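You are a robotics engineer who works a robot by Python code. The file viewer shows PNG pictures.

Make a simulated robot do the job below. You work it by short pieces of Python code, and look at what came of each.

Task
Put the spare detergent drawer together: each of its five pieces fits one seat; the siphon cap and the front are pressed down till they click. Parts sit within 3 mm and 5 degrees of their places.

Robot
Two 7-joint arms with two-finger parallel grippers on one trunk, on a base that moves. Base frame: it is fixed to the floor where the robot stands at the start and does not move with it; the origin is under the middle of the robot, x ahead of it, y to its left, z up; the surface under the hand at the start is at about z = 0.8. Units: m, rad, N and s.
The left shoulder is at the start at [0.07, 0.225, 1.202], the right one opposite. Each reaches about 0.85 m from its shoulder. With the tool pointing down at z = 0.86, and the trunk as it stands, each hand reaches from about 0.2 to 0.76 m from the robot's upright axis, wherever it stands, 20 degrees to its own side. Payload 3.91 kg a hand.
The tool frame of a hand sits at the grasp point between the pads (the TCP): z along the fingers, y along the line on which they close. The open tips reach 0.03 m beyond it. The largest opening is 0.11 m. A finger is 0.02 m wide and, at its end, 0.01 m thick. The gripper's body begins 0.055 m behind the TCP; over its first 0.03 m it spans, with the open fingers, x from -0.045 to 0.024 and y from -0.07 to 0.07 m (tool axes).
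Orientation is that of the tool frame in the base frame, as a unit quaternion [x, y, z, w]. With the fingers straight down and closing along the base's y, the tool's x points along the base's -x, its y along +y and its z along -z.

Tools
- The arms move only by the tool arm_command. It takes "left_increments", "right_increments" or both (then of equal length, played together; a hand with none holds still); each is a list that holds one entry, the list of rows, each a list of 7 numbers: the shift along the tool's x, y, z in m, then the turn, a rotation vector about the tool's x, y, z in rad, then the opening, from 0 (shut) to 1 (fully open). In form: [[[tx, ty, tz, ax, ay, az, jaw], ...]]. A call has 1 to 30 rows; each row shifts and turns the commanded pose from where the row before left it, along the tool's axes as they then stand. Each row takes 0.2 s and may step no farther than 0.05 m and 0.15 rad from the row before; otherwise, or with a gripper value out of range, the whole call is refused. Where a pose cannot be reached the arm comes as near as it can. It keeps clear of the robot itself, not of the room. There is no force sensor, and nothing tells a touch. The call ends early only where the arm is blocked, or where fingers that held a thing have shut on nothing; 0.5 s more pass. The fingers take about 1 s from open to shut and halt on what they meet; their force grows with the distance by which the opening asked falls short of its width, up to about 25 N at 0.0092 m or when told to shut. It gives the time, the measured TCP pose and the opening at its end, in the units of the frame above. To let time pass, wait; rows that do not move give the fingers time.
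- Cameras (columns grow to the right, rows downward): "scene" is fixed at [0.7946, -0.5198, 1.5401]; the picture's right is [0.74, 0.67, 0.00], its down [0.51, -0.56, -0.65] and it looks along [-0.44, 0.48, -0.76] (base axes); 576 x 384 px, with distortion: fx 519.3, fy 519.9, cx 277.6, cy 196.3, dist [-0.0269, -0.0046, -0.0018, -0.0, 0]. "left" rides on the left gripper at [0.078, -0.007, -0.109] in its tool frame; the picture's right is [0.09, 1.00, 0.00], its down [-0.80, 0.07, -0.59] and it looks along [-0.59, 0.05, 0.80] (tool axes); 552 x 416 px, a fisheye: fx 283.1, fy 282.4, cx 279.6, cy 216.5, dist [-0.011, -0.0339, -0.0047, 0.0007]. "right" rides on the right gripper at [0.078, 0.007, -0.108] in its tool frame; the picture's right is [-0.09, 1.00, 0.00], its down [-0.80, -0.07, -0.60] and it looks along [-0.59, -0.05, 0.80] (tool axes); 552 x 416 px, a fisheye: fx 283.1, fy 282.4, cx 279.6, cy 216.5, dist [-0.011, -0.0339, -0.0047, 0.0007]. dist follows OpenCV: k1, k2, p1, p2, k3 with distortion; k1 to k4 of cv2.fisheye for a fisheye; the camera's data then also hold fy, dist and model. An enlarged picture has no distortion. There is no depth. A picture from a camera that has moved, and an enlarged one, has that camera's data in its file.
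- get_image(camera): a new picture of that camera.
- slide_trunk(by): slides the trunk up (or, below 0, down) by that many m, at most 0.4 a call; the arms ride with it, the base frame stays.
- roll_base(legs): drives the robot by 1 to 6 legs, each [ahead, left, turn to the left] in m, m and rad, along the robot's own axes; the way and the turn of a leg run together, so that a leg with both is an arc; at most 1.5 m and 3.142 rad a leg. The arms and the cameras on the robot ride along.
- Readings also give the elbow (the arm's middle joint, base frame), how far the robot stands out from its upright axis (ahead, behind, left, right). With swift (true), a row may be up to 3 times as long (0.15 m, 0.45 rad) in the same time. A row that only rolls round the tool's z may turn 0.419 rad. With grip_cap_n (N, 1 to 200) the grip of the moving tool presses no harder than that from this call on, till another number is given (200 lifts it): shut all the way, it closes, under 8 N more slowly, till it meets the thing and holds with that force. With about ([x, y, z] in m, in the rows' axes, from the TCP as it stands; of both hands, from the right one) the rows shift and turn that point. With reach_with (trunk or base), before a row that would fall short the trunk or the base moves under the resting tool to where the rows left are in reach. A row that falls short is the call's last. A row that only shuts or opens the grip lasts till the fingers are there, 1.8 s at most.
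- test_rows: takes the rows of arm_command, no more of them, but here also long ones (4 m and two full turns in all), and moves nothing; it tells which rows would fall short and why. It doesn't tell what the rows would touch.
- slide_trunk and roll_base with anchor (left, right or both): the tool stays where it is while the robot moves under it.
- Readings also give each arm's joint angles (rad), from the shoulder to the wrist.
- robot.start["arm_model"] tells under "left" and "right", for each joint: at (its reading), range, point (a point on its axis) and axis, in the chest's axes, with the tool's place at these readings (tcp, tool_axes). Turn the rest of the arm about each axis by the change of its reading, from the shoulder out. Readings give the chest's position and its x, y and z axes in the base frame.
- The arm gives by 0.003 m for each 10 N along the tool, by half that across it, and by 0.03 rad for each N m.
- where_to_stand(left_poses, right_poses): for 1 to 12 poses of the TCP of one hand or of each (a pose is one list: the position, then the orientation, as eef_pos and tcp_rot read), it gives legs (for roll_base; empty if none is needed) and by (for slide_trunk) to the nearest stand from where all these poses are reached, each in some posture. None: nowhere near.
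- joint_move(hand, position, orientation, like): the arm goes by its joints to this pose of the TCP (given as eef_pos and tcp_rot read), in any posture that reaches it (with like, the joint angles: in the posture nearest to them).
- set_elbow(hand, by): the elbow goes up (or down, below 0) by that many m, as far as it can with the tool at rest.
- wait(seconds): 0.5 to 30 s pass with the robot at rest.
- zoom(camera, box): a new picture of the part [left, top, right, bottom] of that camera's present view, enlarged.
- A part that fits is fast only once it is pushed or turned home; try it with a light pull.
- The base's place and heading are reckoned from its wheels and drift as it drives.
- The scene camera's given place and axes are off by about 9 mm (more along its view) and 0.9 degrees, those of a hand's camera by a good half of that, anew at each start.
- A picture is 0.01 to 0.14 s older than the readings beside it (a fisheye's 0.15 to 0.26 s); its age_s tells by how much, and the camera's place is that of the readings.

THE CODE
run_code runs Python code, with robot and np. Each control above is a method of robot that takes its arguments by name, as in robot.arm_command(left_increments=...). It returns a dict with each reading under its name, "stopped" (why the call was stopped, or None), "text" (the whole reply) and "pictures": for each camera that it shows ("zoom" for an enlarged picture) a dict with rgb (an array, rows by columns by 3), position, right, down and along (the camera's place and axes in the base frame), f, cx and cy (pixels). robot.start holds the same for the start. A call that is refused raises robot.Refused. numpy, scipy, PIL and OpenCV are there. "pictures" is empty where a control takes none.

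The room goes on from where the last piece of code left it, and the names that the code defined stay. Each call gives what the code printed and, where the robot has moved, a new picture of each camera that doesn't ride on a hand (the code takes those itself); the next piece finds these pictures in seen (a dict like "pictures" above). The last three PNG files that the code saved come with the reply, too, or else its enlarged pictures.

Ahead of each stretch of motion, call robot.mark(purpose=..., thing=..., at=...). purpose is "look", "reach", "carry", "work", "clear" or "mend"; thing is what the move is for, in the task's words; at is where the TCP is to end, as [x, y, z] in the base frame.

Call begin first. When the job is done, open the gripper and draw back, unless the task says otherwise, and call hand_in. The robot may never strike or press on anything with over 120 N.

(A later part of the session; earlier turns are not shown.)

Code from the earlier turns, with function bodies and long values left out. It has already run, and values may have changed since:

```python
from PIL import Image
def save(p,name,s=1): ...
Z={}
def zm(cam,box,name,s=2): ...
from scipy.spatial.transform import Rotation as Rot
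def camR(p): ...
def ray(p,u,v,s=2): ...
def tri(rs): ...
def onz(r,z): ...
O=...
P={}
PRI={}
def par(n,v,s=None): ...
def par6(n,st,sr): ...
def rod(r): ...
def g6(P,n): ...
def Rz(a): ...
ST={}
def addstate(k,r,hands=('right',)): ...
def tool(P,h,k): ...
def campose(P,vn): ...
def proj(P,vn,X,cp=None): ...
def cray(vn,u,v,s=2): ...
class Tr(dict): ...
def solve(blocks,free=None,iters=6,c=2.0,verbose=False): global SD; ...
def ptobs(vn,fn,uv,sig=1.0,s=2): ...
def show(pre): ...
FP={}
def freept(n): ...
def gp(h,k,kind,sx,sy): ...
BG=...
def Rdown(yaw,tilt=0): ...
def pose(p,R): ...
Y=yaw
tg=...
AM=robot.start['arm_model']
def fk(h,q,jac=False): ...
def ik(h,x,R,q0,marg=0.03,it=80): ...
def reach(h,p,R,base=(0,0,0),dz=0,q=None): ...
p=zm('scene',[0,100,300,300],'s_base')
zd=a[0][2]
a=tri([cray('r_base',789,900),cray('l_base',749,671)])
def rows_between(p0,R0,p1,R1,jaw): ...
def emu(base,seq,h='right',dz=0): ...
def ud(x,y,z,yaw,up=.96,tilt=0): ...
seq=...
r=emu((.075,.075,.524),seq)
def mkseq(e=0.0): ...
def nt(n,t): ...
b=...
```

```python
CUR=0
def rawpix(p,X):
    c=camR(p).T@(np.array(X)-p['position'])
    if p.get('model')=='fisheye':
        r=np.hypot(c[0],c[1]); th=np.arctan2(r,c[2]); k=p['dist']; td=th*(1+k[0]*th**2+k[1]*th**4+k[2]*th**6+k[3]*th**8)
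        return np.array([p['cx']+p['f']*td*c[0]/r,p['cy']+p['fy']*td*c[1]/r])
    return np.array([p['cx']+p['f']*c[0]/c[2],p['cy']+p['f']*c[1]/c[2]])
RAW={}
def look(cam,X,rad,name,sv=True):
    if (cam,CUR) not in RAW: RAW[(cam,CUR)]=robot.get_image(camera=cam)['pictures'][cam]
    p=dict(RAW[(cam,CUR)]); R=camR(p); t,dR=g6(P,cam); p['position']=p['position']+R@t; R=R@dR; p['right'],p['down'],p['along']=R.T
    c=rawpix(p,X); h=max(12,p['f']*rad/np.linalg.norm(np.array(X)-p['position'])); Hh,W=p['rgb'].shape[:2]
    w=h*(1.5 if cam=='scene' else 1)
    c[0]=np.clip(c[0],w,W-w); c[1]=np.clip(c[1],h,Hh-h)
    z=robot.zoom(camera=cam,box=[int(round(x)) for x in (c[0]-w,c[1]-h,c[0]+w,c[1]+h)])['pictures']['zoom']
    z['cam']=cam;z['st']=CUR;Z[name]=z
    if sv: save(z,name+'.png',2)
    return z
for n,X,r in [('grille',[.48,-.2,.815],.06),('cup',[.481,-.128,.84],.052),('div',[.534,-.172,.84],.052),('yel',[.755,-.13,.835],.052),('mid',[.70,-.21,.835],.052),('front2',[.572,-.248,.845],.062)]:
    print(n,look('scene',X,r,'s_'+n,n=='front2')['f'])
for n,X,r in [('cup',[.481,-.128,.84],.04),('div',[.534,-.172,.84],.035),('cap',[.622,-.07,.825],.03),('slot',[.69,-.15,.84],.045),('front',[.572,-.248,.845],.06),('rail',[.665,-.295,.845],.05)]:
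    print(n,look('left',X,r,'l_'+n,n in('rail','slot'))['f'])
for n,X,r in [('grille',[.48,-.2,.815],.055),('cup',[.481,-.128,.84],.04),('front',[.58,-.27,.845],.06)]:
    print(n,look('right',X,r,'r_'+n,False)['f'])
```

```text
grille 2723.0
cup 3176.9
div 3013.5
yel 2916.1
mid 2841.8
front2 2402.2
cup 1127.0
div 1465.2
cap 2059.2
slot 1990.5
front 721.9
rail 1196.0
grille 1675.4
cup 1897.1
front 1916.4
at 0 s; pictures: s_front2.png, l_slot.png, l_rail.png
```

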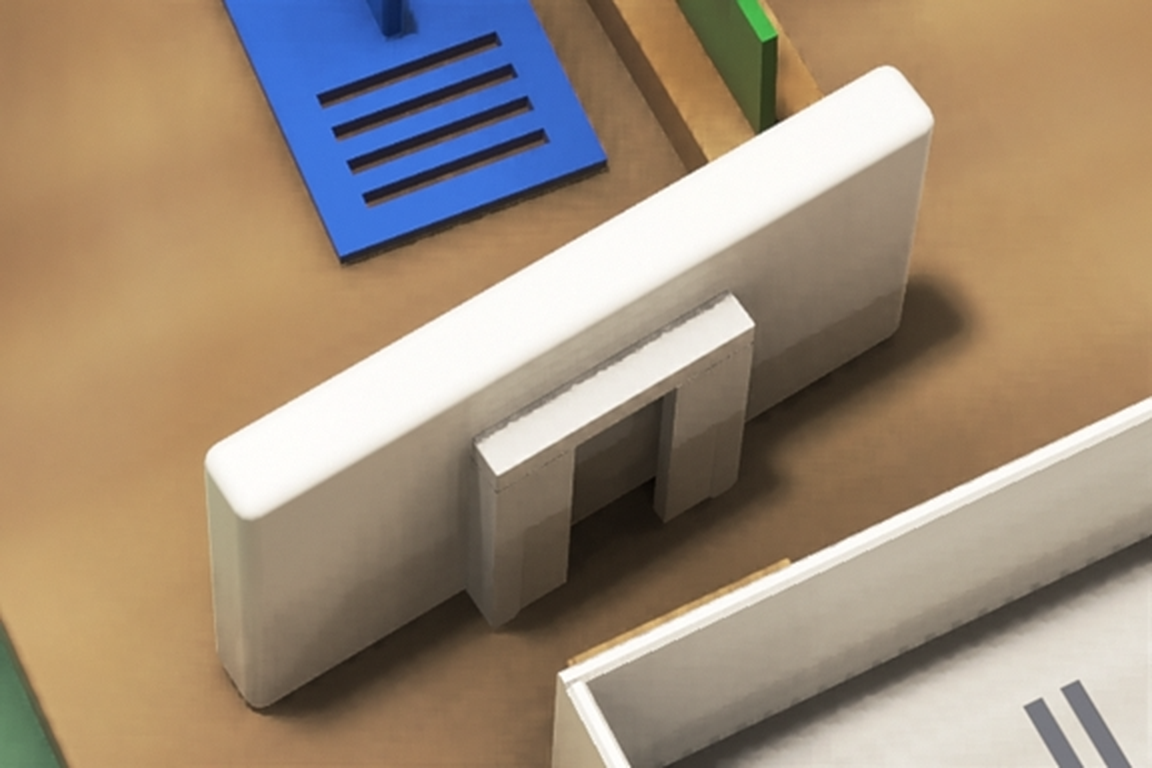

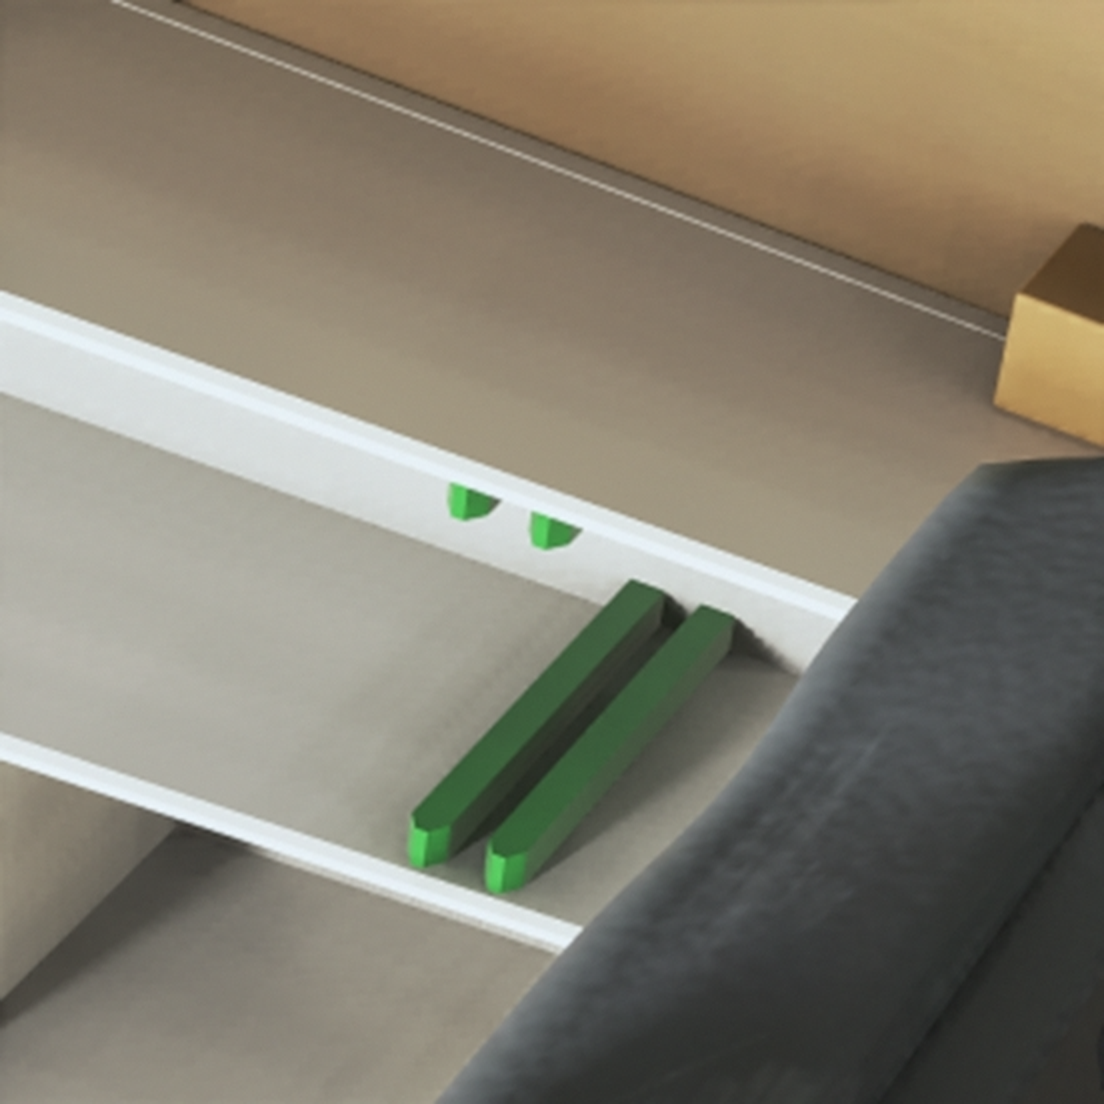

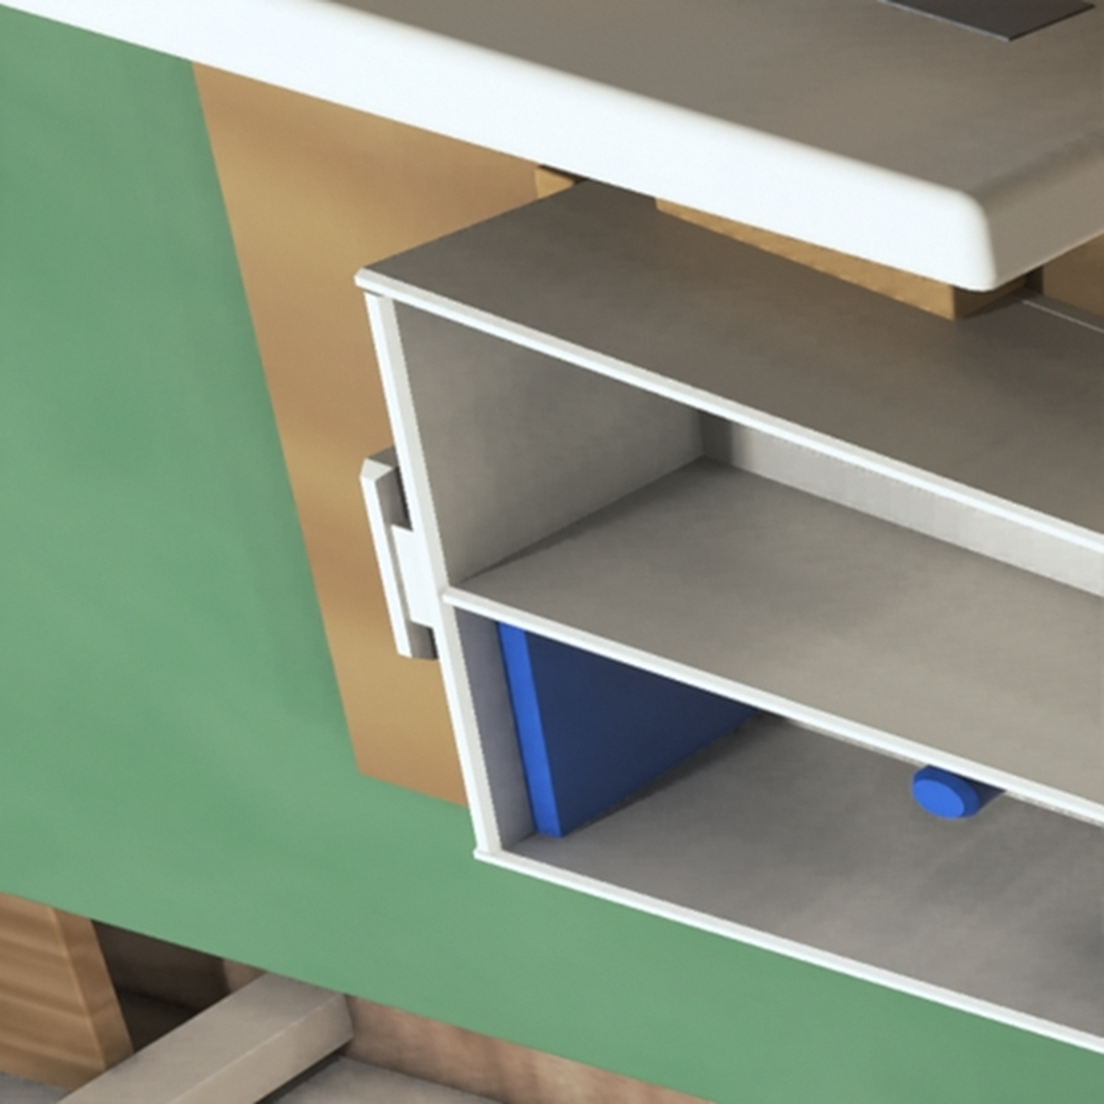

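```python
hd=0.48; tgt=nt(.031,.13); d=np.r_[tgt-np.array([-0.0033,0.0002]),0]
leg=Rz(-hd/2)@d/np.sinc(hd/2/np.pi); print(tgt,leg, emu((*tgt,hd),mkseq(0.02))['text'])
at=np.r_[tgt,0]+Rz(hd)@np.array([.4046,-.351,1.092])
robot.mark(purpose='reach',thing='siphon cap',at=list(map(float,at)))
r=robot.roll_base(legs=[[float(leg[0]),float(leg[1]),hd]]); print(r['text']); LAST=r
CUR=1; addstate(1,r,('left','right'))
look('right',[.6,-.16,.82],.2,'r1_all')
save(RAW[('right',1)],'raw.png',2)
```

```text
[0.0765 0.1096] [0.1045 0.0881 0.    ] every row is in reach
t: 2.4
left_eef_pos: [0.5169, 0.4342, 1.0718]
left_tcp_rot: [-0.235, 0.972, 0.001, -0.001]
left_opening: 0.1099
left_joint angles: [2.107, 0.302, -1.951, 1.401, -1.463, 0.534, 2.601]
left_elbow: [0.2326, 0.5206, 1.3455]
right_eef_pos: [0.5968, -0.0195, 1.0914]
right_tcp_rot: [-0.235, 0.972, 0.001, -0.001]
right_opening: 0.11
right_joint angles: [-0.225, 2.166, 0.431, 2.021, -1.426, 0.581, 2.264]
right_elbow: [0.408, -0.2493, 1.3683]
trunk travel left (down, up): [-0.697, 0.243]
robot x, y, heading: [0.0808, 0.1084, 0.471]
stands out: [0.588, 0.265, 0.372, 0.551]
chest position: [0.0847, 0.1097, 1.2012]
chest axes: [[0.889, 0.4579, -0.0041], [-0.4579, 0.889, 0.001], [0.0041, 0.001, 1.0]]
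at 2 s; pictures: scene, r1_all.png, raw.png
```

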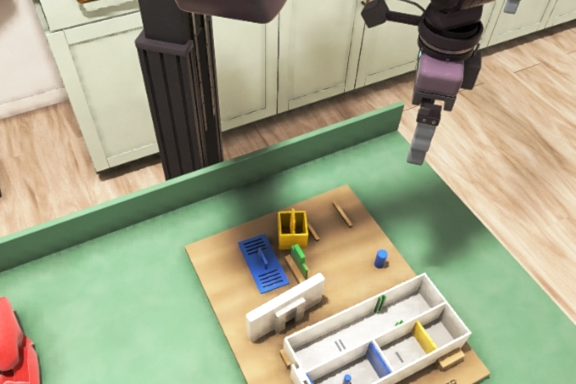

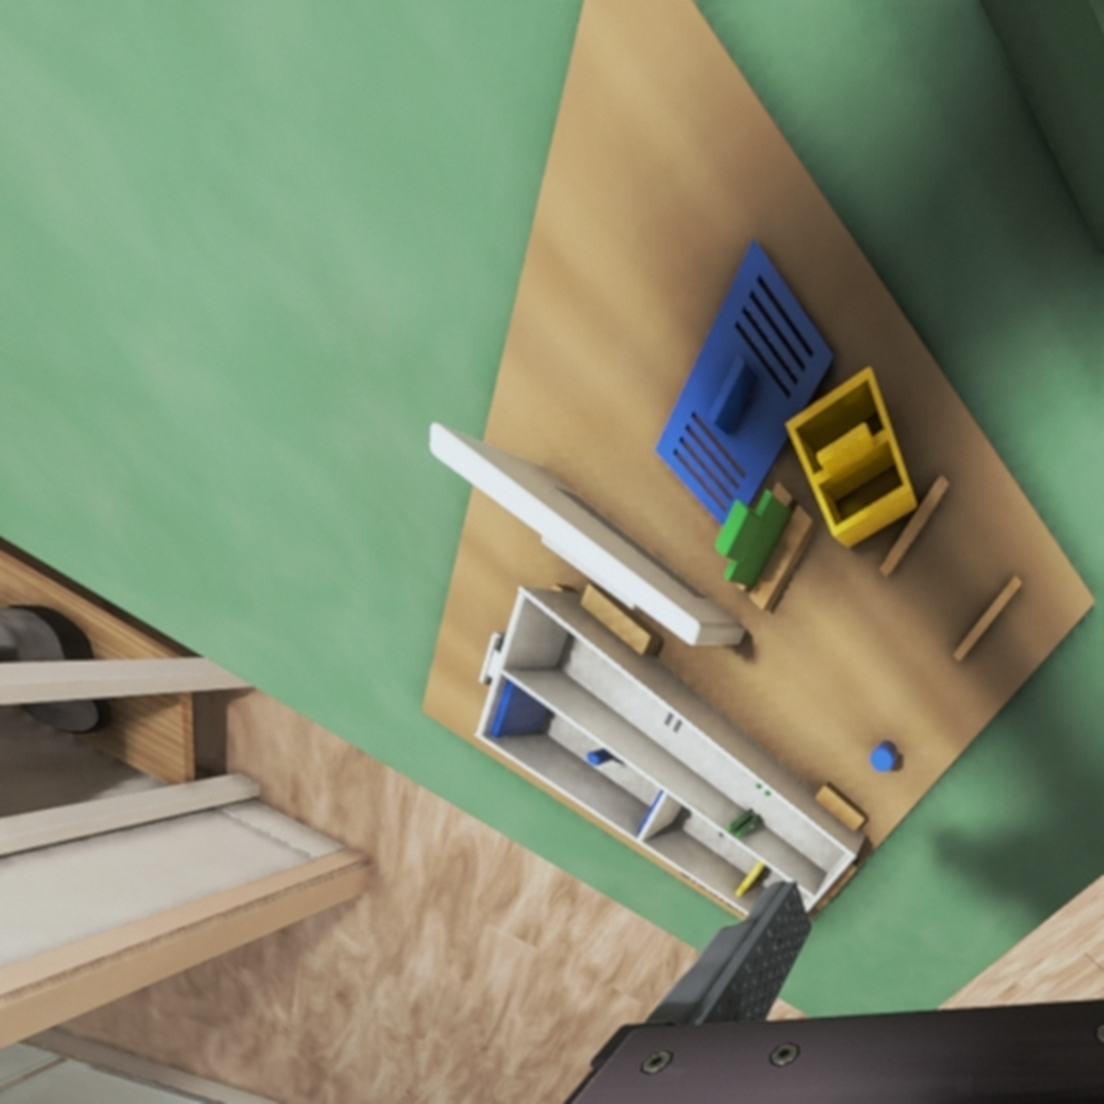

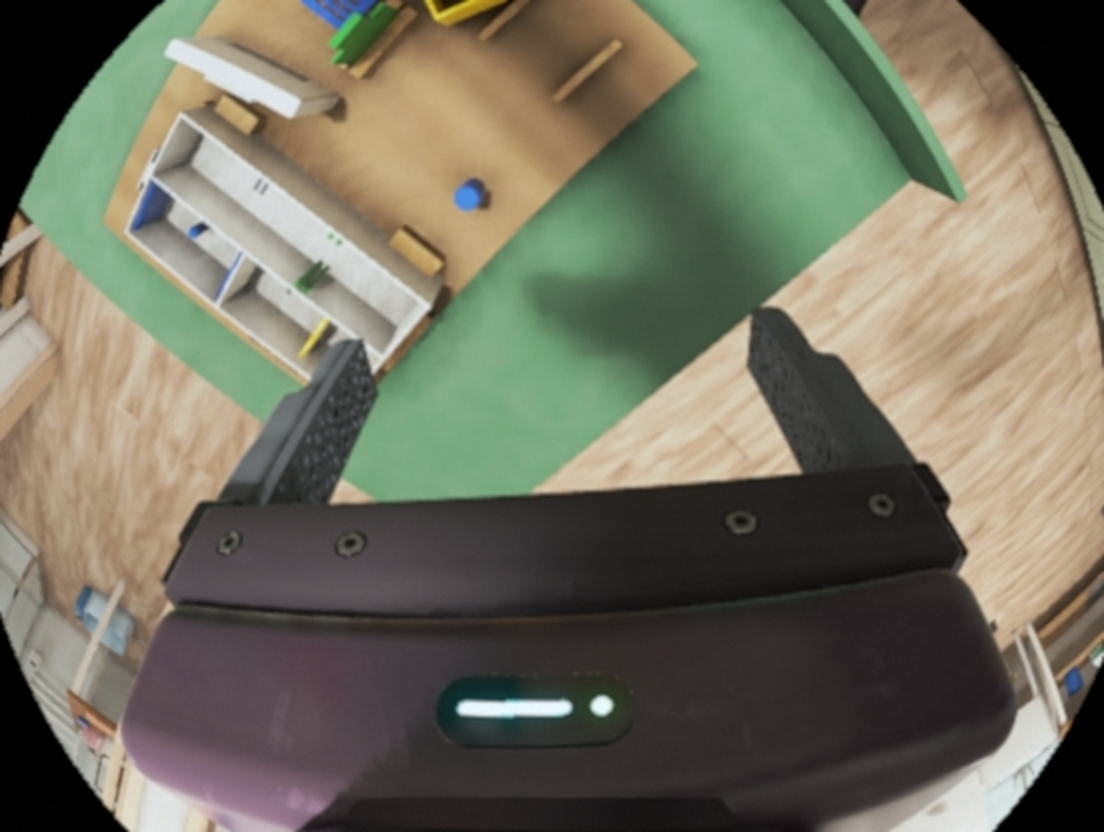

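```python
for n,X,r,sv in [('cap',[.622,-.07,.825],.03,0),('rails',[.51,-.05,.81],.06,0),('div',[.53,-.17,.84],.05,0),('front',[.572,-.248,.86],.06,0),('back',[.725,-.13,.84],.075,1),('soft',[.69,-.26,.84],.06,1),('rail',[.645,-.30,.845],.045,1)]:
    print(n,look('right',X,r,'r1_'+n,sv)['f'])
look('scene',[.597,-.02,1.115],.055,'s1_g',0);
```

```text
cap 2059.2
rails 1083.8
div 947.7
front 332.8
back 1167.6
soft 911.9
rail 887.6
at 2 s; pictures: r1_back.png, r1_soft.png, r1_rail.png
```

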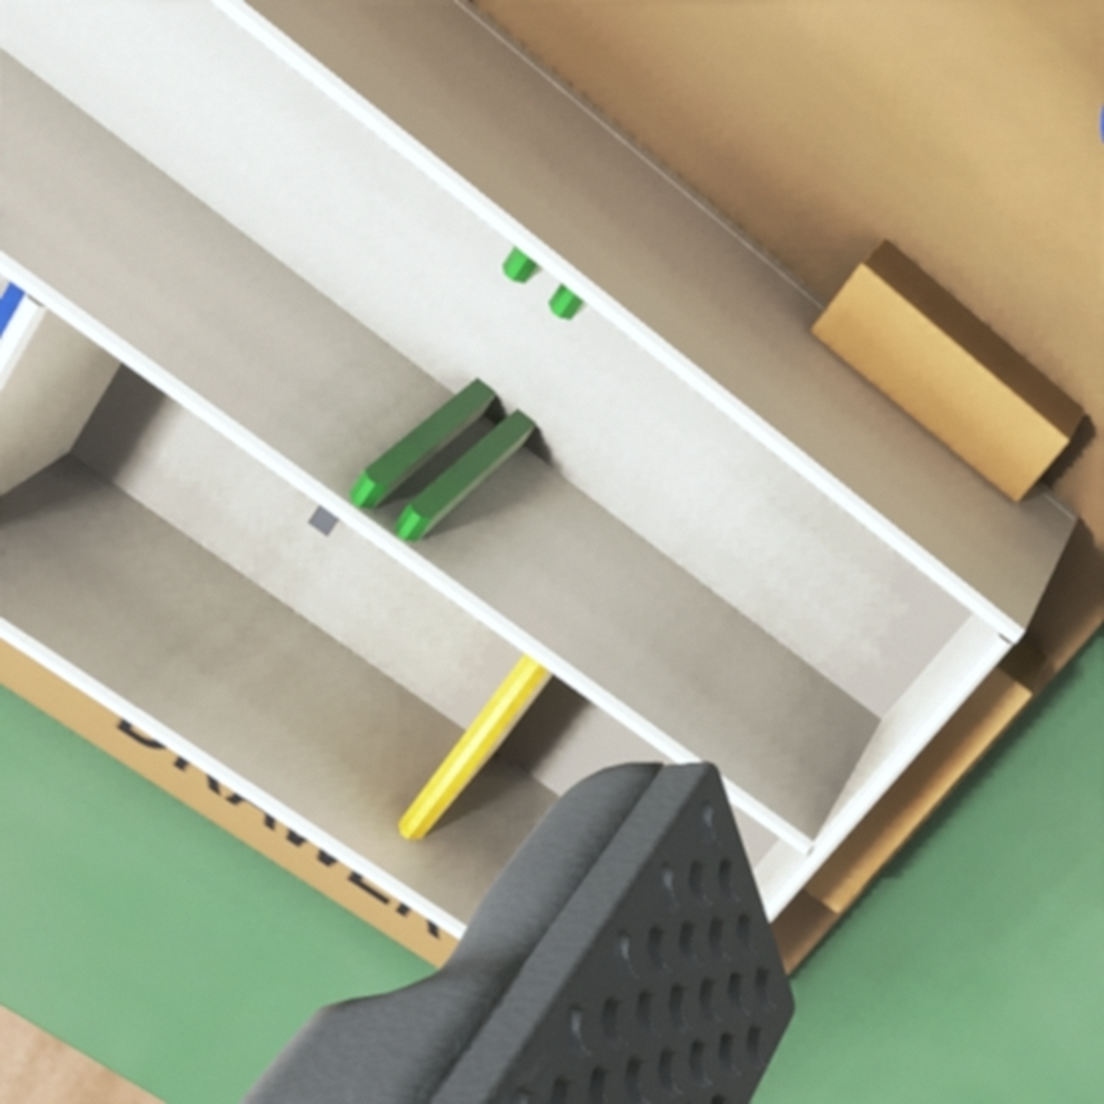

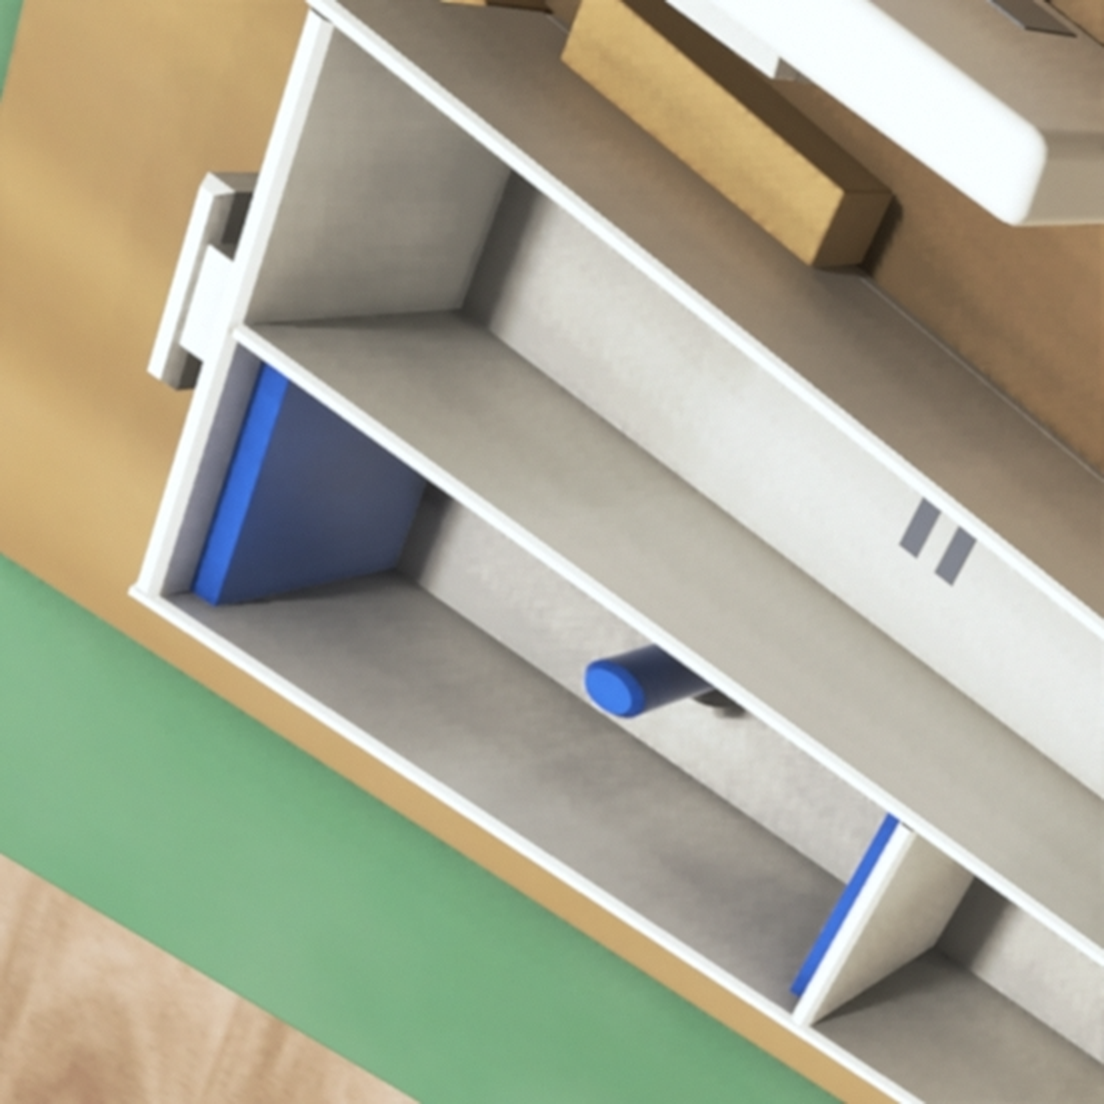

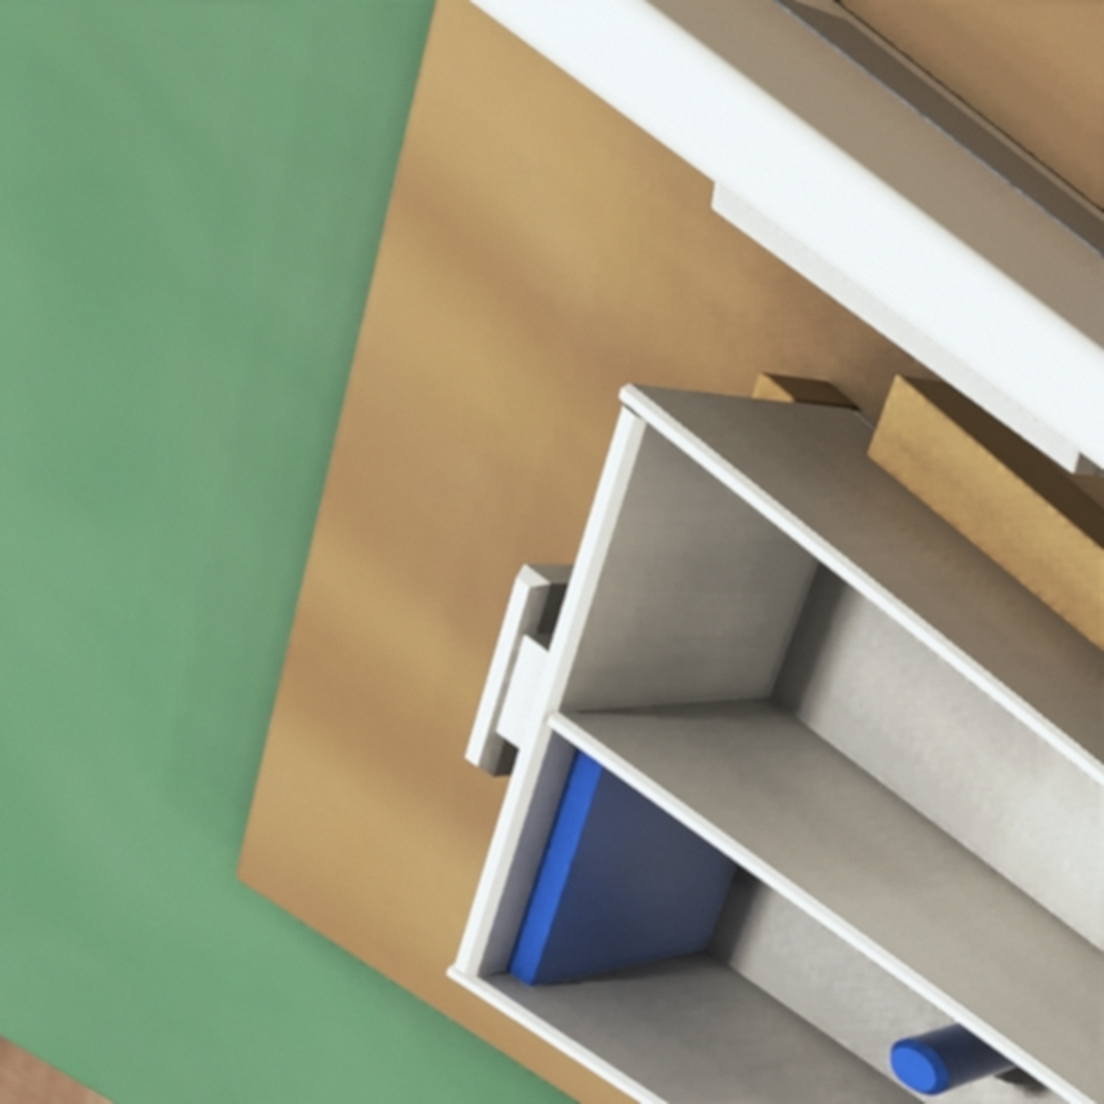

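```python
src2=r'''
from scipy.ndimage import map_coordinates, gaussian_filter
from PIL import ImageDraw
def odo(P,k,p,R):
    if k==0:
        Q=Rz(P['o_yaw']); return Q@p+np.array([P['o_x'],P['o_y'],0]),Q@R
    return p,R
def tool(P,h,k):
    p,R,_=ST[k][h]; t,dR=g6(P,'n%s%s'%(h[0],k)); return odo(P,k,p+t,dR@R)
def campose(P,vn):
    v=Z[vn]
    if 'R' not in v: v['R']=camR(v)
    t,dR=g6(P,v['cam']); R=v['R']@dR; p=v['position']+v['R']@t
    if v['cam']!='scene':
        p0=ST[v['st']][v['cam']][0]; t,dR=g6(P,'n%s%s'%(v['cam'][0],v['st']))
        p,R=odo(P,v['st'],p0+t+dR@(p-p0),dR@R)
    return p,R
class G:
    def __init__(s): s.E=[];s.S=[]
    def line(s,a,b,r=0,n1=(0,0,0),n2=(0,0,0)): s.E.append((*a,*b,r,*n1,*n2))
    def solid(s,x0,x1,y0,y1,z0,z1): s.S.append((min(x0,x1),min(y0,y1),z0,max(x0,x1),max(y0,y1),z1))
    def rect(s,x0,x1,y0,y1,z):
        c=[(x0,y0,z),(x1,y0,z),(x1,y1,z),(x0,y1,z)]
        for i in range(4): s.line(c[i],c[(i+1)%4])
    def box(s,x0,x1,y0,y1,z0,z1,ridge=None,c=0,bottom=True,vert=True):
        s.solid(x0,x1,y0,y1,z0,z1); s.rect(x0,x1,y0,y1,z1)
        if bottom: s.rect(x0,x1,y0,y1,z0)
        if vert:
            for x in (x0,x1):
                for y in (y0,y1): s.line((x,y,z0),(x,y,z1))
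        if ridge=='y':
            m=(x0+x1)/2; w=abs(x1-x0)/2; s.solid(m-3e-4,m+3e-4,y0,y1,z1-1e-3,z1+c)
            for g in(1e-6,-1e-6): s.line((m,y0,z1+c),(m,y1,z1+c),g,(w,0,c),(-w,0,c))
        if ridge=='x':
            m=(y0+y1)/2; w=abs(y1-y0)/2; s.solid(x0,x1,m-3e-4,m+3e-4,z1-1e-3,z1+c)
            for g in(1e-6,-1e-6): s.line((x0,m,z1+c),(x1,m,z1+c),g,(0,w,c),(0,-w,c))
    def rbox(s,x0,x1,y0,y1,z0,z1,r):
        e=r*.35; s.solid(x0+e,x1-e,y0+e,y1-e,z0+e,z1-e); lo=[x0+r,y0+r,z0+r]; hi=[x1-r,y1-r,z1-r]
        for k in range(3):
            i,j=(k+1)%3,(k+2)%3
            for a in(0,1):
                for b in(0,1):
                    A=[0]*3;A[i]=(lo,hi)[a][i];A[j]=(lo,hi)[b][j];B=list(A);A[k]=lo[k];B[k]=hi[k]
                    n1=[0]*3;n1[i]=2*a-1;n2=[0]*3;n2[j]=2*b-1
                    for g in(r,-r): s.line(A,B,g,n1,n2)
    def circle(s,x,y,z,r,n=20):
        for i in range(n):
            a=2*np.pi*i/n;c,t=np.cos(a)*r,np.sin(a)*r;h=np.pi/n
            s.line((x+c+t*h,y+t-c*h,z),(x+c-t*h,y+t+c*h,z))
    def cyl(s,x,y,z0,z1,r,c,cz):
        s.circle(x,y,z1,r-c);s.circle(x,y,z1-cz,r);s.circle(x,y,z0,r)
        for g in(r,-r): s.line((x,y,z0),(x,y,z1-cz),g)
        for a in (.25,.55,.785,1.02,1.32): s.solid(x-r*np.cos(a),x+r*np.cos(a),y-r*np.sin(a),y+r*np.sin(a),z0,z1-cz)
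GEO={};GC={};GK={}
def geo(P,o):
    if o not in GK:
        T=Tr(P); GEO[o](T,G()); GK[o]=sorted(T.used)
    key=(o,)+tuple(P[k] for k in GK[o])
    if key not in GC:
        if len(GC)>3000: GC.clear()
        g=G(); GEO[o](P,g); GC[key]=(np.array(g.E),np.array(g.S))
    return GC[key]
TL={}
def objpose(P,o,k):
    kind,n=[e[1:] for e in TL[o] if e[0]<=k][-1]
    if kind=='none': return None
    if kind=='rest':
        W=rod([P['w_x'],P['w_y'],0]); c=np.array([.65,-.2,0])
        return c+W@(np.array([P[n+'_x'],P[n+'_y'],0])-c)+[0,0,P['zb']],W@Rz(P[n+'_yaw'])
    p,R=tool(P,'right',k) if kind=='held' else objpose(P,'D',k)
    t0,R0=REL[n]; t,dR=g6(P,n); return p+R@(t0+R0@t),R@R0@dR
REL={}
def hits(X,c,p,R,S,eps=1.2e-4):
    a=(X-p)@R; d=(c-p)@R-a; d[np.abs(d)<1e-9]=1e-9
    t0=(S[None,:,:3]+eps-a[:,None])/d[:,None]; t1=(S[None,:,3:]-eps-a[:,None])/d[:,None]
    tn=np.minimum(t0,t1).max(2); tf=np.maximum(t0,t1).min(2)
    return ((tn<tf)&(tf>1e-5)&(tn<1)).any(1)
def gripS(op,cam):
    h=op/2-0.0003; S=[(-.027,-.075,-.14,.0245,.075,-.052),(-.048,-.025,-.12,0,.025,-.06)]
    for g in(1,-1):
        for th,z1,w in((.014,.0335,.0115),(.02,.012,.013),(.024,-.02,.014)): S.append((-w,min(g*h,g*(h+th)),-.06,w,max(g*h,g*(h+th)),z1))
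    if cam=='scene': S+=[(-.05,-.05,-.32,.05,.05,-.10),(0,-.025,-.16,.105,.03,-.085)]
    return np.array(S)
def epts(E,s,p,R,c):
    X=(E[:,:3]+s[:,None]*(E[:,3:6]-E[:,:3]))@R.T+p; T=(E[:,3:6]-E[:,:3])@R.T
    n=np.cross(T,X-c); n/=np.linalg.norm(n,axis=1)[:,None]+1e-15
    return X+E[:,6:7]*n,T,n
def samples(vn,o,step=7):
    v=Z[vn];k=v['st']; op=objpose(P,o,k)
    if op is None: return None
    p,R=op; cp=campose(P,vn); c=cp[0]; E,_=geo(P,o)
    M=((E[:,:3]+E[:,3:6])/2)@R.T+p-c; Ln=np.linalg.norm(np.cross((E[:,3:6]-E[:,:3])@R.T,M),axis=1)/(M**2).sum(1)*v['f']
    n=np.clip((Ln/step).astype(int),1,200); idx=np.repeat(np.arange(len(E)),n); s=np.concatenate([(np.arange(m)+.5)/m for m in n])
    X,T,N=epts(E[idx],s,p,R,c); uv=proj(P,vn,X,cp); Hh,W=v['rgb'].shape[:2]; Nl=N@R*np.sign(E[idx,6:7])
    ok=((X-c)@cp[1][:,2]>.01)&(uv[:,0]>5)&(uv[:,0]<W-6)&(uv[:,1]>5)&(uv[:,1]<Hh-6)&((Nl*E[idx,7:10]).sum(1)>=0)&((Nl*E[idx,10:13]).sum(1)>=0)
    idx,s,X,T,uv=idx[ok],s[ok],X[ok],T[ok],uv[ok]
    if not len(idx): return None
    ok=np.ones(len(idx),bool)
    for o2 in GEO:
        q=objpose(P,o2,k)
        if q is not None: ok&=~hits(X,c,*q,geo(P,o2)[1])
    for h in ST[k]: ok&=~hits(X,c,*tool(P,h,k),gripS(ST[k][h][2],v['cam']))
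    if not ok.any(): return None
    idx,s,X,T,uv=idx[ok],s[ok],X[ok],T[ok],uv[ok]
    t=proj(P,vn,X+1e-3*T,cp)-uv; t/=np.linalg.norm(t,axis=1)[:,None]+1e-15
    return idx,s,uv,t,X
def measure(vn,o,rng=3,thr=9,sig=0.6):
    q=samples(vn,o)
    if q is None: return None
    idx,s,uv,t,X=q; n=np.c_[-t[:,1],t[:,0]]; v=Z[vn]
    if rng<0.1: rng=float(np.clip(rng*v['f']/np.median((X-campose(P,vn)[0])@campose(P,vn)[1][:,2]),1.5,14))
    if 'g' not in v: v['g']=gaussian_filter(v['rgb'].astype(np.float32),(.6,.6,0))
    d=np.arange(-rng-.75,rng+.76,.25); pr=0
    for a in(-1.5,0,1.5):
        Q=uv[:,None]+a*t[:,None]+d[None,:,None]*n[:,None]
        pr=pr+np.stack([map_coordinates(v['g'][...,ch],[Q[...,1],Q[...,0]],order=1,mode='nearest') for ch in range(3)],-1)/3
    g=np.linalg.norm(pr[:,4:]-pr[:,:-4],axis=2); d=d[2:-2]; j=g.argmax(1); r=np.arange(len(j))
    ok=(j>0)&(j<len(d)-1)&(g[r,j]>thr); j=np.clip(j,1,len(d)-2)
    a,b,c=g[r,j-1],g[r,j],g[r,j+1]; off=d[j]+.25*np.clip((a-c)/(2*(a-2*b+c)-1e-9),-1,1)
    if ok.sum()<3: return None
    idx,s,n,m=idx[ok],s[ok],n[ok],(uv+off[:,None]*n)[ok]
    cnt=np.bincount(idx)[idx]; w=1/np.sqrt(np.maximum(1,cnt/6))/sig
    def blk(P):
        p,R=objpose(P,o,v['st']); cp=campose(P,vn); X,_,_=epts(geo(P,o)[0][idx],s,p,R,cp[0])
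        return ((proj(P,vn,X,cp)-m)*n).sum(1)*w
    blk.info=(vn,o);blk.m=m;blk.w=w; return blk
def solve(blocks,free=None,iters=6,c=2.0,verbose=False):
    deps=[]
    for b in blocks:
        T=Tr(P); b(T); deps.append([k for k in T.used if free is None or free(k)])
    names=sorted(set(k for d in deps for k in d)); ix={k:i for i,k in enumerate(names)}; n=len(names)
    Js={}
    for it in range(iters):
        H=np.zeros((n,n)); g=np.zeros(n); tot=0;cnt=0
        for k in names:
            m,s=PRI[k]; H[ix[k],ix[k]]+=1/s**2; g[ix[k]]+=(P[k]-m)/s**2
        for bi,(b,d) in enumerate(zip(blocks,deps)):
            if not d: continue
            r=np.ravel(b(P))
            if bi not in Js:
                J=np.zeros((len(r),len(d)))
                for j,k in enumerate(d):
                    o=P[k]; P[k]=o+1e-6; J[:,j]=(np.ravel(b(P))-r)/1e-6; P[k]=o
                Js[bi]=J
            J=Js[bi]; rr=r/b.w/.4 if hasattr(b,'w') else r
            w=1/(1+(rr/c)**2) if c else np.ones(len(r)); ii=[ix[k] for k in d]
            H[np.ix_(ii,ii)]+=J.T@(J*w[:,None]); g[ii]+=J.T@(w*r); tot+=np.sum(w*r*r);cnt+=len(r)
        dx=-np.linalg.solve(H,g)
        for k in names: P[k]+=dx[ix[k]]
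    SD.update(zip(names,np.sqrt(np.diag(np.linalg.inv(H)))))
    return np.sqrt(tot/cnt)
EB={}
def remeasure(views,objs=None,rng=3,**kw):
    for vn in views:
        for o in objs or GEO:
            b=measure(vn,o,rng,**kw)
            if b: EB[(vn,o)]=b
            else: EB.pop((vn,o),None)
def overlay(vn,name=None,s=2):
    im=Image.fromarray(Z[vn]['rgb']); im=im.resize((im.width*s,im.height*s),Image.LANCZOS); dr=ImageDraw.Draw(im)
    for o in GEO:
        q=samples(vn,o,4)
        if q is None: continue
        for u,v in (q[2]+.5)*s-.5: dr.rectangle([round(u-.5),round(v-.5),round(u+.5),round(v+.5)],fill=(255,0,0) if o=='D' else (255,0,255))
    im.save((name or 'ov_'+vn)+'.png')
def loc(o,X,k=None):
    p,R=objpose(P,o,CUR if k is None else k); return (np.array(X)-p)@R
def wor(o,x,k=None):
    p,R=objpose(P,o,CUR if k is None else k); return p+np.array(x)@R.T
'''
exec(src2)
par('o_x',0,.004);par('o_y',0,.004);par('o_yaw',0,.01);par('w_x',0,.002);par('w_y',0,.002)
O['r1_all']=dict(B2=(1095,602),g1=(754,240),g2=(833,357),g4=(657,449),cap=(883,758),y4=(786,424),y1=(869,367))
O['r1_soft']=dict(post=(609,689)); O['r1_rail']=dict(D1=(624,386))
B0=[ptobs(v,freept(n),uv,0.7) for v in O for n,uv in O[v].items()]
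solve(B0+BG,c=0,iters=2);print(solve(B0+BG,iters=4)); show('o_');show('pcap');show('ppost');show('zb')
zb=P['zb']
D1=onz(cray('s_rail',172,217),zb+.052);D4=onz(cray('s_back',571,50),zb+.052); d=D4-D1; yw=np.arctan2(d[1],d[0])-np.pi/2
c=D1+Rz(yw)@[.055,0,0]; par('D_x',c[0]);par('D_y',c[1]);par('D_yaw',yw,1); TL['D']=[(0,'rest','D')]
def T(*a):
    X,e=tri([cray(*x) for x in a]); return np.round(loc('D',X)*1000,1),max(e)
def Zp(v,u,w,z): return np.round(loc('D',onz(cray(v,u,w),zb+z))*1000,1)
print('II',T(('s_rail',837,378),('r1_soft',900,544)),T(('s_rail',908,344),('r1_soft',953,585)),[Zp('s_rail',*u,.003) for u in[(767,259),(791,249),(815,236),(838,226),(837,378),(908,344)]])
print('I',[Zp('s_back',*u,.003) for u in[(382,559),(395,554),(425,626),(438,620)]])
print('guide',T(('s_slot',378,226),('l_slot',466,520)),T(('s_slot',428,201),('l_slot',548,548)),T(('s_slot',570,497),('l_slot',412,818)),T(('s_slot',620,472),('l_slot',492,843)))
print('T ridge',T(('s_rail',274,526),('r1_rail',524,566),('l_rail',366,459)),'neck',T(('s_rail',326,584),('r1_rail',524,635),('l_rail',392,525)),T(('s_rail',402,728),('r1_rail',497,733),('l_rail',410,621)),'Tsh',T(('s_rail',260,535),('r1_rail',517,578),('l_rail',360,476)))
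print('ledge',T(('r1_soft',216,604),('l_rail',559,837)),'yel',Zp('r1_back',406,836,.044),Zp('s_slot',806,484,.044),Zp('s_slot',724,619,.003))
print('block1',T(('s_rail',467,70),('r1_soft',843,195)),T(('s_rail',184,201),('r1_rail',897,375)),'block2',T(('s_slot',450,108),('r1_back',863,264)),T(('s_cap',905,630),('r1_back',1068,440)))
print('block3',[Zp('s_back',*u,.02) for u in[(652,603),(686,657),(830,580)]],Zp('s_back',677,683,0))
print('block4',[Zp('s_rail',*u,.02) for u in[(121,364),(213,543)]],Zp('s_rail',210,592,0))
for n in ['B1','B2','q1','q3','post','cap']: print(n,np.round(loc('D',FP[n](P))*1000,1))
print('board',Zp('s_back',995,697,0),Zp('r1_rail',238,877,0),'rail1',Zp('s_parts',806,329,.006),Zp('s_parts',828,320,.006),'holder',Zp('s_parts',573,449,.012),Zp('s_parts',612,435,.012),T(('s_parts',573,449),('r_parts',440,549)))
print('front',[loc('D',onz(cray('s_front2',*u),zb+z))*1000 for u,z in [((497,630),0),((737,484),0),((497,477),.05),((755,324),.05),((474,443),.05),((575,446),.047),((677,388),.047),((567,580),0),((664,522),0)]])
```

```text
0.5117551915351047
o_x -1.0±0.9; o_y 0.9±1.5; o_yaw -2.6±2.4
pcapx 620.6±0.8; pcapy -71.4±0.8; pcapz 841.9±1.8
ppostx 701.1±0.9; pposty -270.3±0.9; ppostz 843.2±1.9
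zb 808.0±1.9
II (array([-18.6,  74.6,   5.4]), np.float64(0.2)) (array([-18.6,  84.8,   5.2]), np.float64(0.1)) [array([-36.6,  75.3,   3. ]), array([-36.4,  78.7,   3. ]), array([-36.6,  82.3,   3. ]), array([-36.4,  85.5,   3. ]), array([-19.5,  75.3,   3. ]), array([-19.4,  85.4,   3. ])]
I [array([ 17.4, 147.5,   3. ]), array([ 17.8, 150.9,   3. ]), array([ 34.9, 147.2,   3. ]), array([ 35. , 150.7,   3. ])]
guide (array([-47. , 156.7,  50.9]), np.float64(0.1)) (array([-47.2, 164.1,  51. ]), np.float64(0.0)) (array([ -6.9, 156. ,  51.2]), np.float64(1.1)) (array([ -7. , 163.4,  51.1]), np.float64(1.1))
T ridge (array([-18.3,  -6.7,  50.1]), np.float64(1.0)) neck (array([-8.9, -4.2, 51.3]), np.float64(0.4)) (array([ 9.2, -4.1, 51.3]), np.float64(0.5)) Tsh (array([-16.5,  -7.5,  51.1]), np.float64(0.8))
ledge (array([52.2,  6.2, 45.6]), np.float64(0.4)) yel [ 50.4 188.9  44. ] [  2.5 187.2  44. ] [  0.8 187.    3. ]
block1 (array([-69.6,  49.8,  17.2]), np.float64(0.2)) (array([-69.8,  10.1,  17.2]), np.float64(0.0)) block2 (array([-70.2, 190.6,  16.8]), np.float64(0.2)) (array([-69.9, 230.3,  16.3]), np.float64(0.2))
block3 [array([ 56.9, 189. ,  20. ]), array([ 70.1, 188.1,  20. ]), array([ 70.2, 228.4,  20. ])] [ 70.1 192.1   0. ]
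block4 [array([-53.5,  -6.7,  20. ]), array([-29. ,  -6.8,  20. ])] [-30.5  -5.8   0. ]
B1 [-295.1  -64.9    0. ]
B2 [-295.8  254.6    0. ]
q1 [-265.7  204.9    7.5]
q3 [-205.7  210.6    7.5]
post [26.8 56.  35.2]
cap [-121.5  211.2   33.9]
board [104.4 254.9   0. ] [105.7 -64.9   0. ] rail1 [-206.3  139.3    6. ] [-206.3  145.1    6. ] holder [-197.1   73.8   12. ] [-196.6   83.4   12. ] (array([-195.6,   73.2,   14.7]), np.float64(0.2))
front [array([-86.1595,   6.1215,   0.    ]), array([-91.793 ,  53.2391,  -0.    ]), array([-88.4425,   6.3731,  50.    ]), array([-94.1514,  54.6433,  50.    ]), array([-95.1291,   5.7103,  50.    ]), array([-89.1435,  20.3195,  47.    ]), array([-91.003 ,  39.2312,  47.    ]), array([-88.9319,  20.2401,   0.    ]), array([-91.0617,  39.2187,   0.    ])]
at 2 s; pictures: none, as the robot has not moved
```

```python
import time
def pars(pre,s=0.004,**kw):
    for k,v in kw.items(): par(pre+k,v/1000,s)
pars('d_',W=55,L=240.3,t=2.5,H=52.5,c=1.2,zf=5,m=1.25,cy=108.7,lt=4,lh=45.5,ky=186.7,kt=3,kh=42,kc=1.5,gy=160.2,gg=2.2,gw=3,gd=5,gh=49.5,gc=1.5,Tw=18.5,T0=4.2,T1=7.5,Th=49.7,Tc=1.6,Tb=3,nw=9,nh=51.2,
 mk0=74.6,mk1=81.6,mkw=3.3,mx0=18.6,mx1=35.8,mk2=146.6,bx=70,bh=16.7,b0=10,b1=50,b2=190.4,b3=230.3,Bx0=-295.4,Bx1=105,By0=-65,By1=254.8,q0=-265.7,q1=-205.8,qa=139,qb=204.8,qw=6,qh=6.5,h0=-195.8,h1=-136,ha=73.3,hb=87.5,hw=10,hh=13,px=26.8,py=56,ph=35.2,pr=5.2,pc=1.2,pcz=1.5,e0=-53.5,e1=-29,ew=6.5,eh=17)
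def gD(P,g):
    d=lambda k:P['d_'+k]; W,L,t,H,c,zf,m=map(d,'W L t H c zf m'.split())
    for s in(1,-1): g.box(s*(W-t),s*W,0,L,zf,H,'y',c)
    g.box(-m,m,t,L-t,zf,H,'y',c); g.box(-W+t,W-t,0,t,zf,H,'x',c); g.box(-W+t,W-t,L-t,L,zf,H,'x',c); g.solid(-W,W,0,L,0,zf)
    g.box(m,W-t,d('cy'),d('cy')+t,zf,H,'x',c)
    g.box(m,W-t,t,t+d('lt'),zf,d('lh')); g.box(m,W-t,d('cy')-d('lt'),d('cy'),zf,d('lh'))
    g.box(m,W-t,d('ky'),d('ky')+d('kt'),zf,d('kh'),'x',d('kc'))
    for s in(1,-1):
        for x0 in(-W+t,-m-d('gd')): g.box(x0,x0+d('gd'),d('gy')+s*d('gg'),d('gy')+s*(d('gg')+d('gw')),zf,d('gh'),'x',d('gc'))
    g.box(-d('Tw'),d('Tw'),-d('T1'),-d('T0'),d('Tb'),d('Th'),'x',d('Tc')); g.box(-d('nw'),d('nw'),-d('T0'),0,d('Tb'),d('nh'),bottom=False)
    for y in('mk0','mk1'): g.rect(-d('mx1'),-d('mx0'),d(y),d(y)+d('mkw'),zf+2e-4)
    g.rect(d('mx0'),d('mx1'),d('mk2'),d('mk2')+d('mkw'),zf+2e-4)
    for s in(1,-1):
        for a,b in(('b0','b1'),('b2','b3')): g.box(s*W,s*d('bx'),d(a),d(b),0,d('bh'),bottom=False)
    g.rect(d('Bx0'),d('Bx1'),d('By0'),d('By1'),0)
    for a in('qa','qb'): g.box(d('q0'),d('q1'),d(a),d(a)+d('qw'),0,d('qh'),bottom=False)
    for a in('ha','hb'): g.box(d('h0'),d('h1'),d(a),d(a)+d('hw'),0,d('hh'),bottom=False)
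    for s in(1,-1): g.box(s*d('e0'),s*d('e1'),-d('ew'),0,0,d('eh'),bottom=False)
    g.cyl(d('px'),d('py'),zf,d('ph'),d('pr'),d('pc'),d('pcz'))
GEO['D']=gD
pars('c_',h=34,r=8.5,c=1,cz=1)
GEO['cap']=lambda P,g:g.cyl(0,0,0,P['c_h'],P['c_r'],P['c_c'],P['c_cz'])
pars('g_',l=52.3,w=24.7,h=4,tl=16,tw=2,th=24,r=1)
def gG(P,g):
    d=lambda k:P['g_'+k]; g.box(-d('l'),d('l'),-d('w'),d('w'),0,d('h'),bottom=False); g.rbox(-d('tl'),d('tl'),-d('tw'),d('tw'),d('h')-.002,d('th'),d('r'))
GEO['grille']=gG
pars('y_',l=24.6,w=23,h=43,t=3,tl=14,tw=2,th=65,r=1)
def gY(P,g):
    d=lambda k:P['y_'+k]; l,w,t=d('l'),d('w'),d('t'); g.box(-l,l,-w,w,0,d('h')); g.rect(-l+t,l-t,-w+t,w-t,d('h')); g.rbox(-d('tl'),d('tl'),-d('tw'),d('tw'),d('h')-.004,d('th'),d('r'))
GEO['cup']=gY
pars('v_',l=25,w=1.5,h=46,tl=14,tw=4,tb=46,th=66,r=1.5)
def gV(P,g):
    d=lambda k:P['v_'+k]; l,w=d('l'),d('w'); g.box(-l,l,-w,w,0,d('h')); g.rbox(-d('tl'),d('tl'),-d('tw'),d('tw'),d('tb'),d('th'),d('r'))
GEO['div']=gV
pars('F_',l=65,w=6,h=71,r=3,cw=24.2,cd=7.5,ch=51,sw=9.6,sh=47.5,sb=1.5,kw=40,k0=8,k1=20)
def gF(P,g):   # x along the panel, +y toward the channel side
    d=lambda k:P['F_'+k]; l,w=d('l'),d('w'); g.rbox(-l,l,-w,w,0,d('h'),d('r')); y=w+d('cd')
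    g.box(-d('cw'),d('cw'),w,y,0,d('ch'),bottom=False); s=d('sw')
    g.line((-s,y,d('sh')),(s,y,d('sh')))
    for k in(1,-1):
        g.line((k*s,y,d('sb')),(k*s,y,d('sh'))); g.line((k*s,y,d('sb')),(k*(s+.009),y,d('sb'))); g.line((k*d('cw'),w,0),(k*d('cw'),y,0)); g.line((k*d('kw'),-w-3e-4,d('k0')),(k*d('kw'),-w-3e-4,d('k1')))
    for z in('k0','k1'): g.line((-d('kw'),-w-3e-4,d(z)),(d('kw'),-w-3e-4,d(z)))
GEO['front']=gF
def rest(o,n,k,X,yaw):
    par(n+'_x',X[0]);par(n+'_y',X[1]);par(n+'_yaw',yaw,.2); TL.setdefault(o,[]).append((k,'rest',n))
ang=lambda d:np.arctan2(d[1],d[0]); f=lambda n:FP[n](P)
rest('cap','cap0',0,f('cap'),0); PRI['cap0_yaw']=(0,1e-5)
rest('grille','gr0',0,(f('g1')+f('g3'))/2,ang(f('g4')-f('g1')))
rest('cup','cup0',0,(f('y1')+f('y3'))/2,ang(f('y4')-f('y1')))
a=tri([cray('s_parts',634,369),cray('l_drawer',648,273)])[0];b=tri([cray('s_parts',742,546),cray('l_drawer',650,415)])[0]
rest('div','div0',0,(a+b)/2-Rz(ang(b-a))@[0,.0015,0],ang(b-a))
a=onz(cray('s_front2',497,477),zb+.051);b=onz(cray('s_front2',755,324),zb+.051)
rest('front','fr0',0,(a+b)/2-Rz(ang(a-b))@[0,.0135,0],ang(a-b))
V=[v for v in Z if v not in('s_rg','s_lg','s1_g','s_base','l_base','r_base')]
t0=time.time()
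isobj=lambda k:not k.startswith(('scene','left','right','n','o_','w_','zb'))
for rg in(.0018,.0012):
    remeasure(V,rng=rg); print(len(EB),time.time()-t0,solve(list(EB.values()),free=isobj,c=4),time.time()-t0)
for v in['s_rail','r1_back','s_parts']: overlay(v)
```

```text
120 0.9557144641876221 0.8485526916906815 1.5357959270477295
120 2.197936534881592 0.7368148967098516 2.7729249000549316
at 2 s; pictures: ov_s_rail.png, ov_r1_back.png, ov_s_parts.png
```

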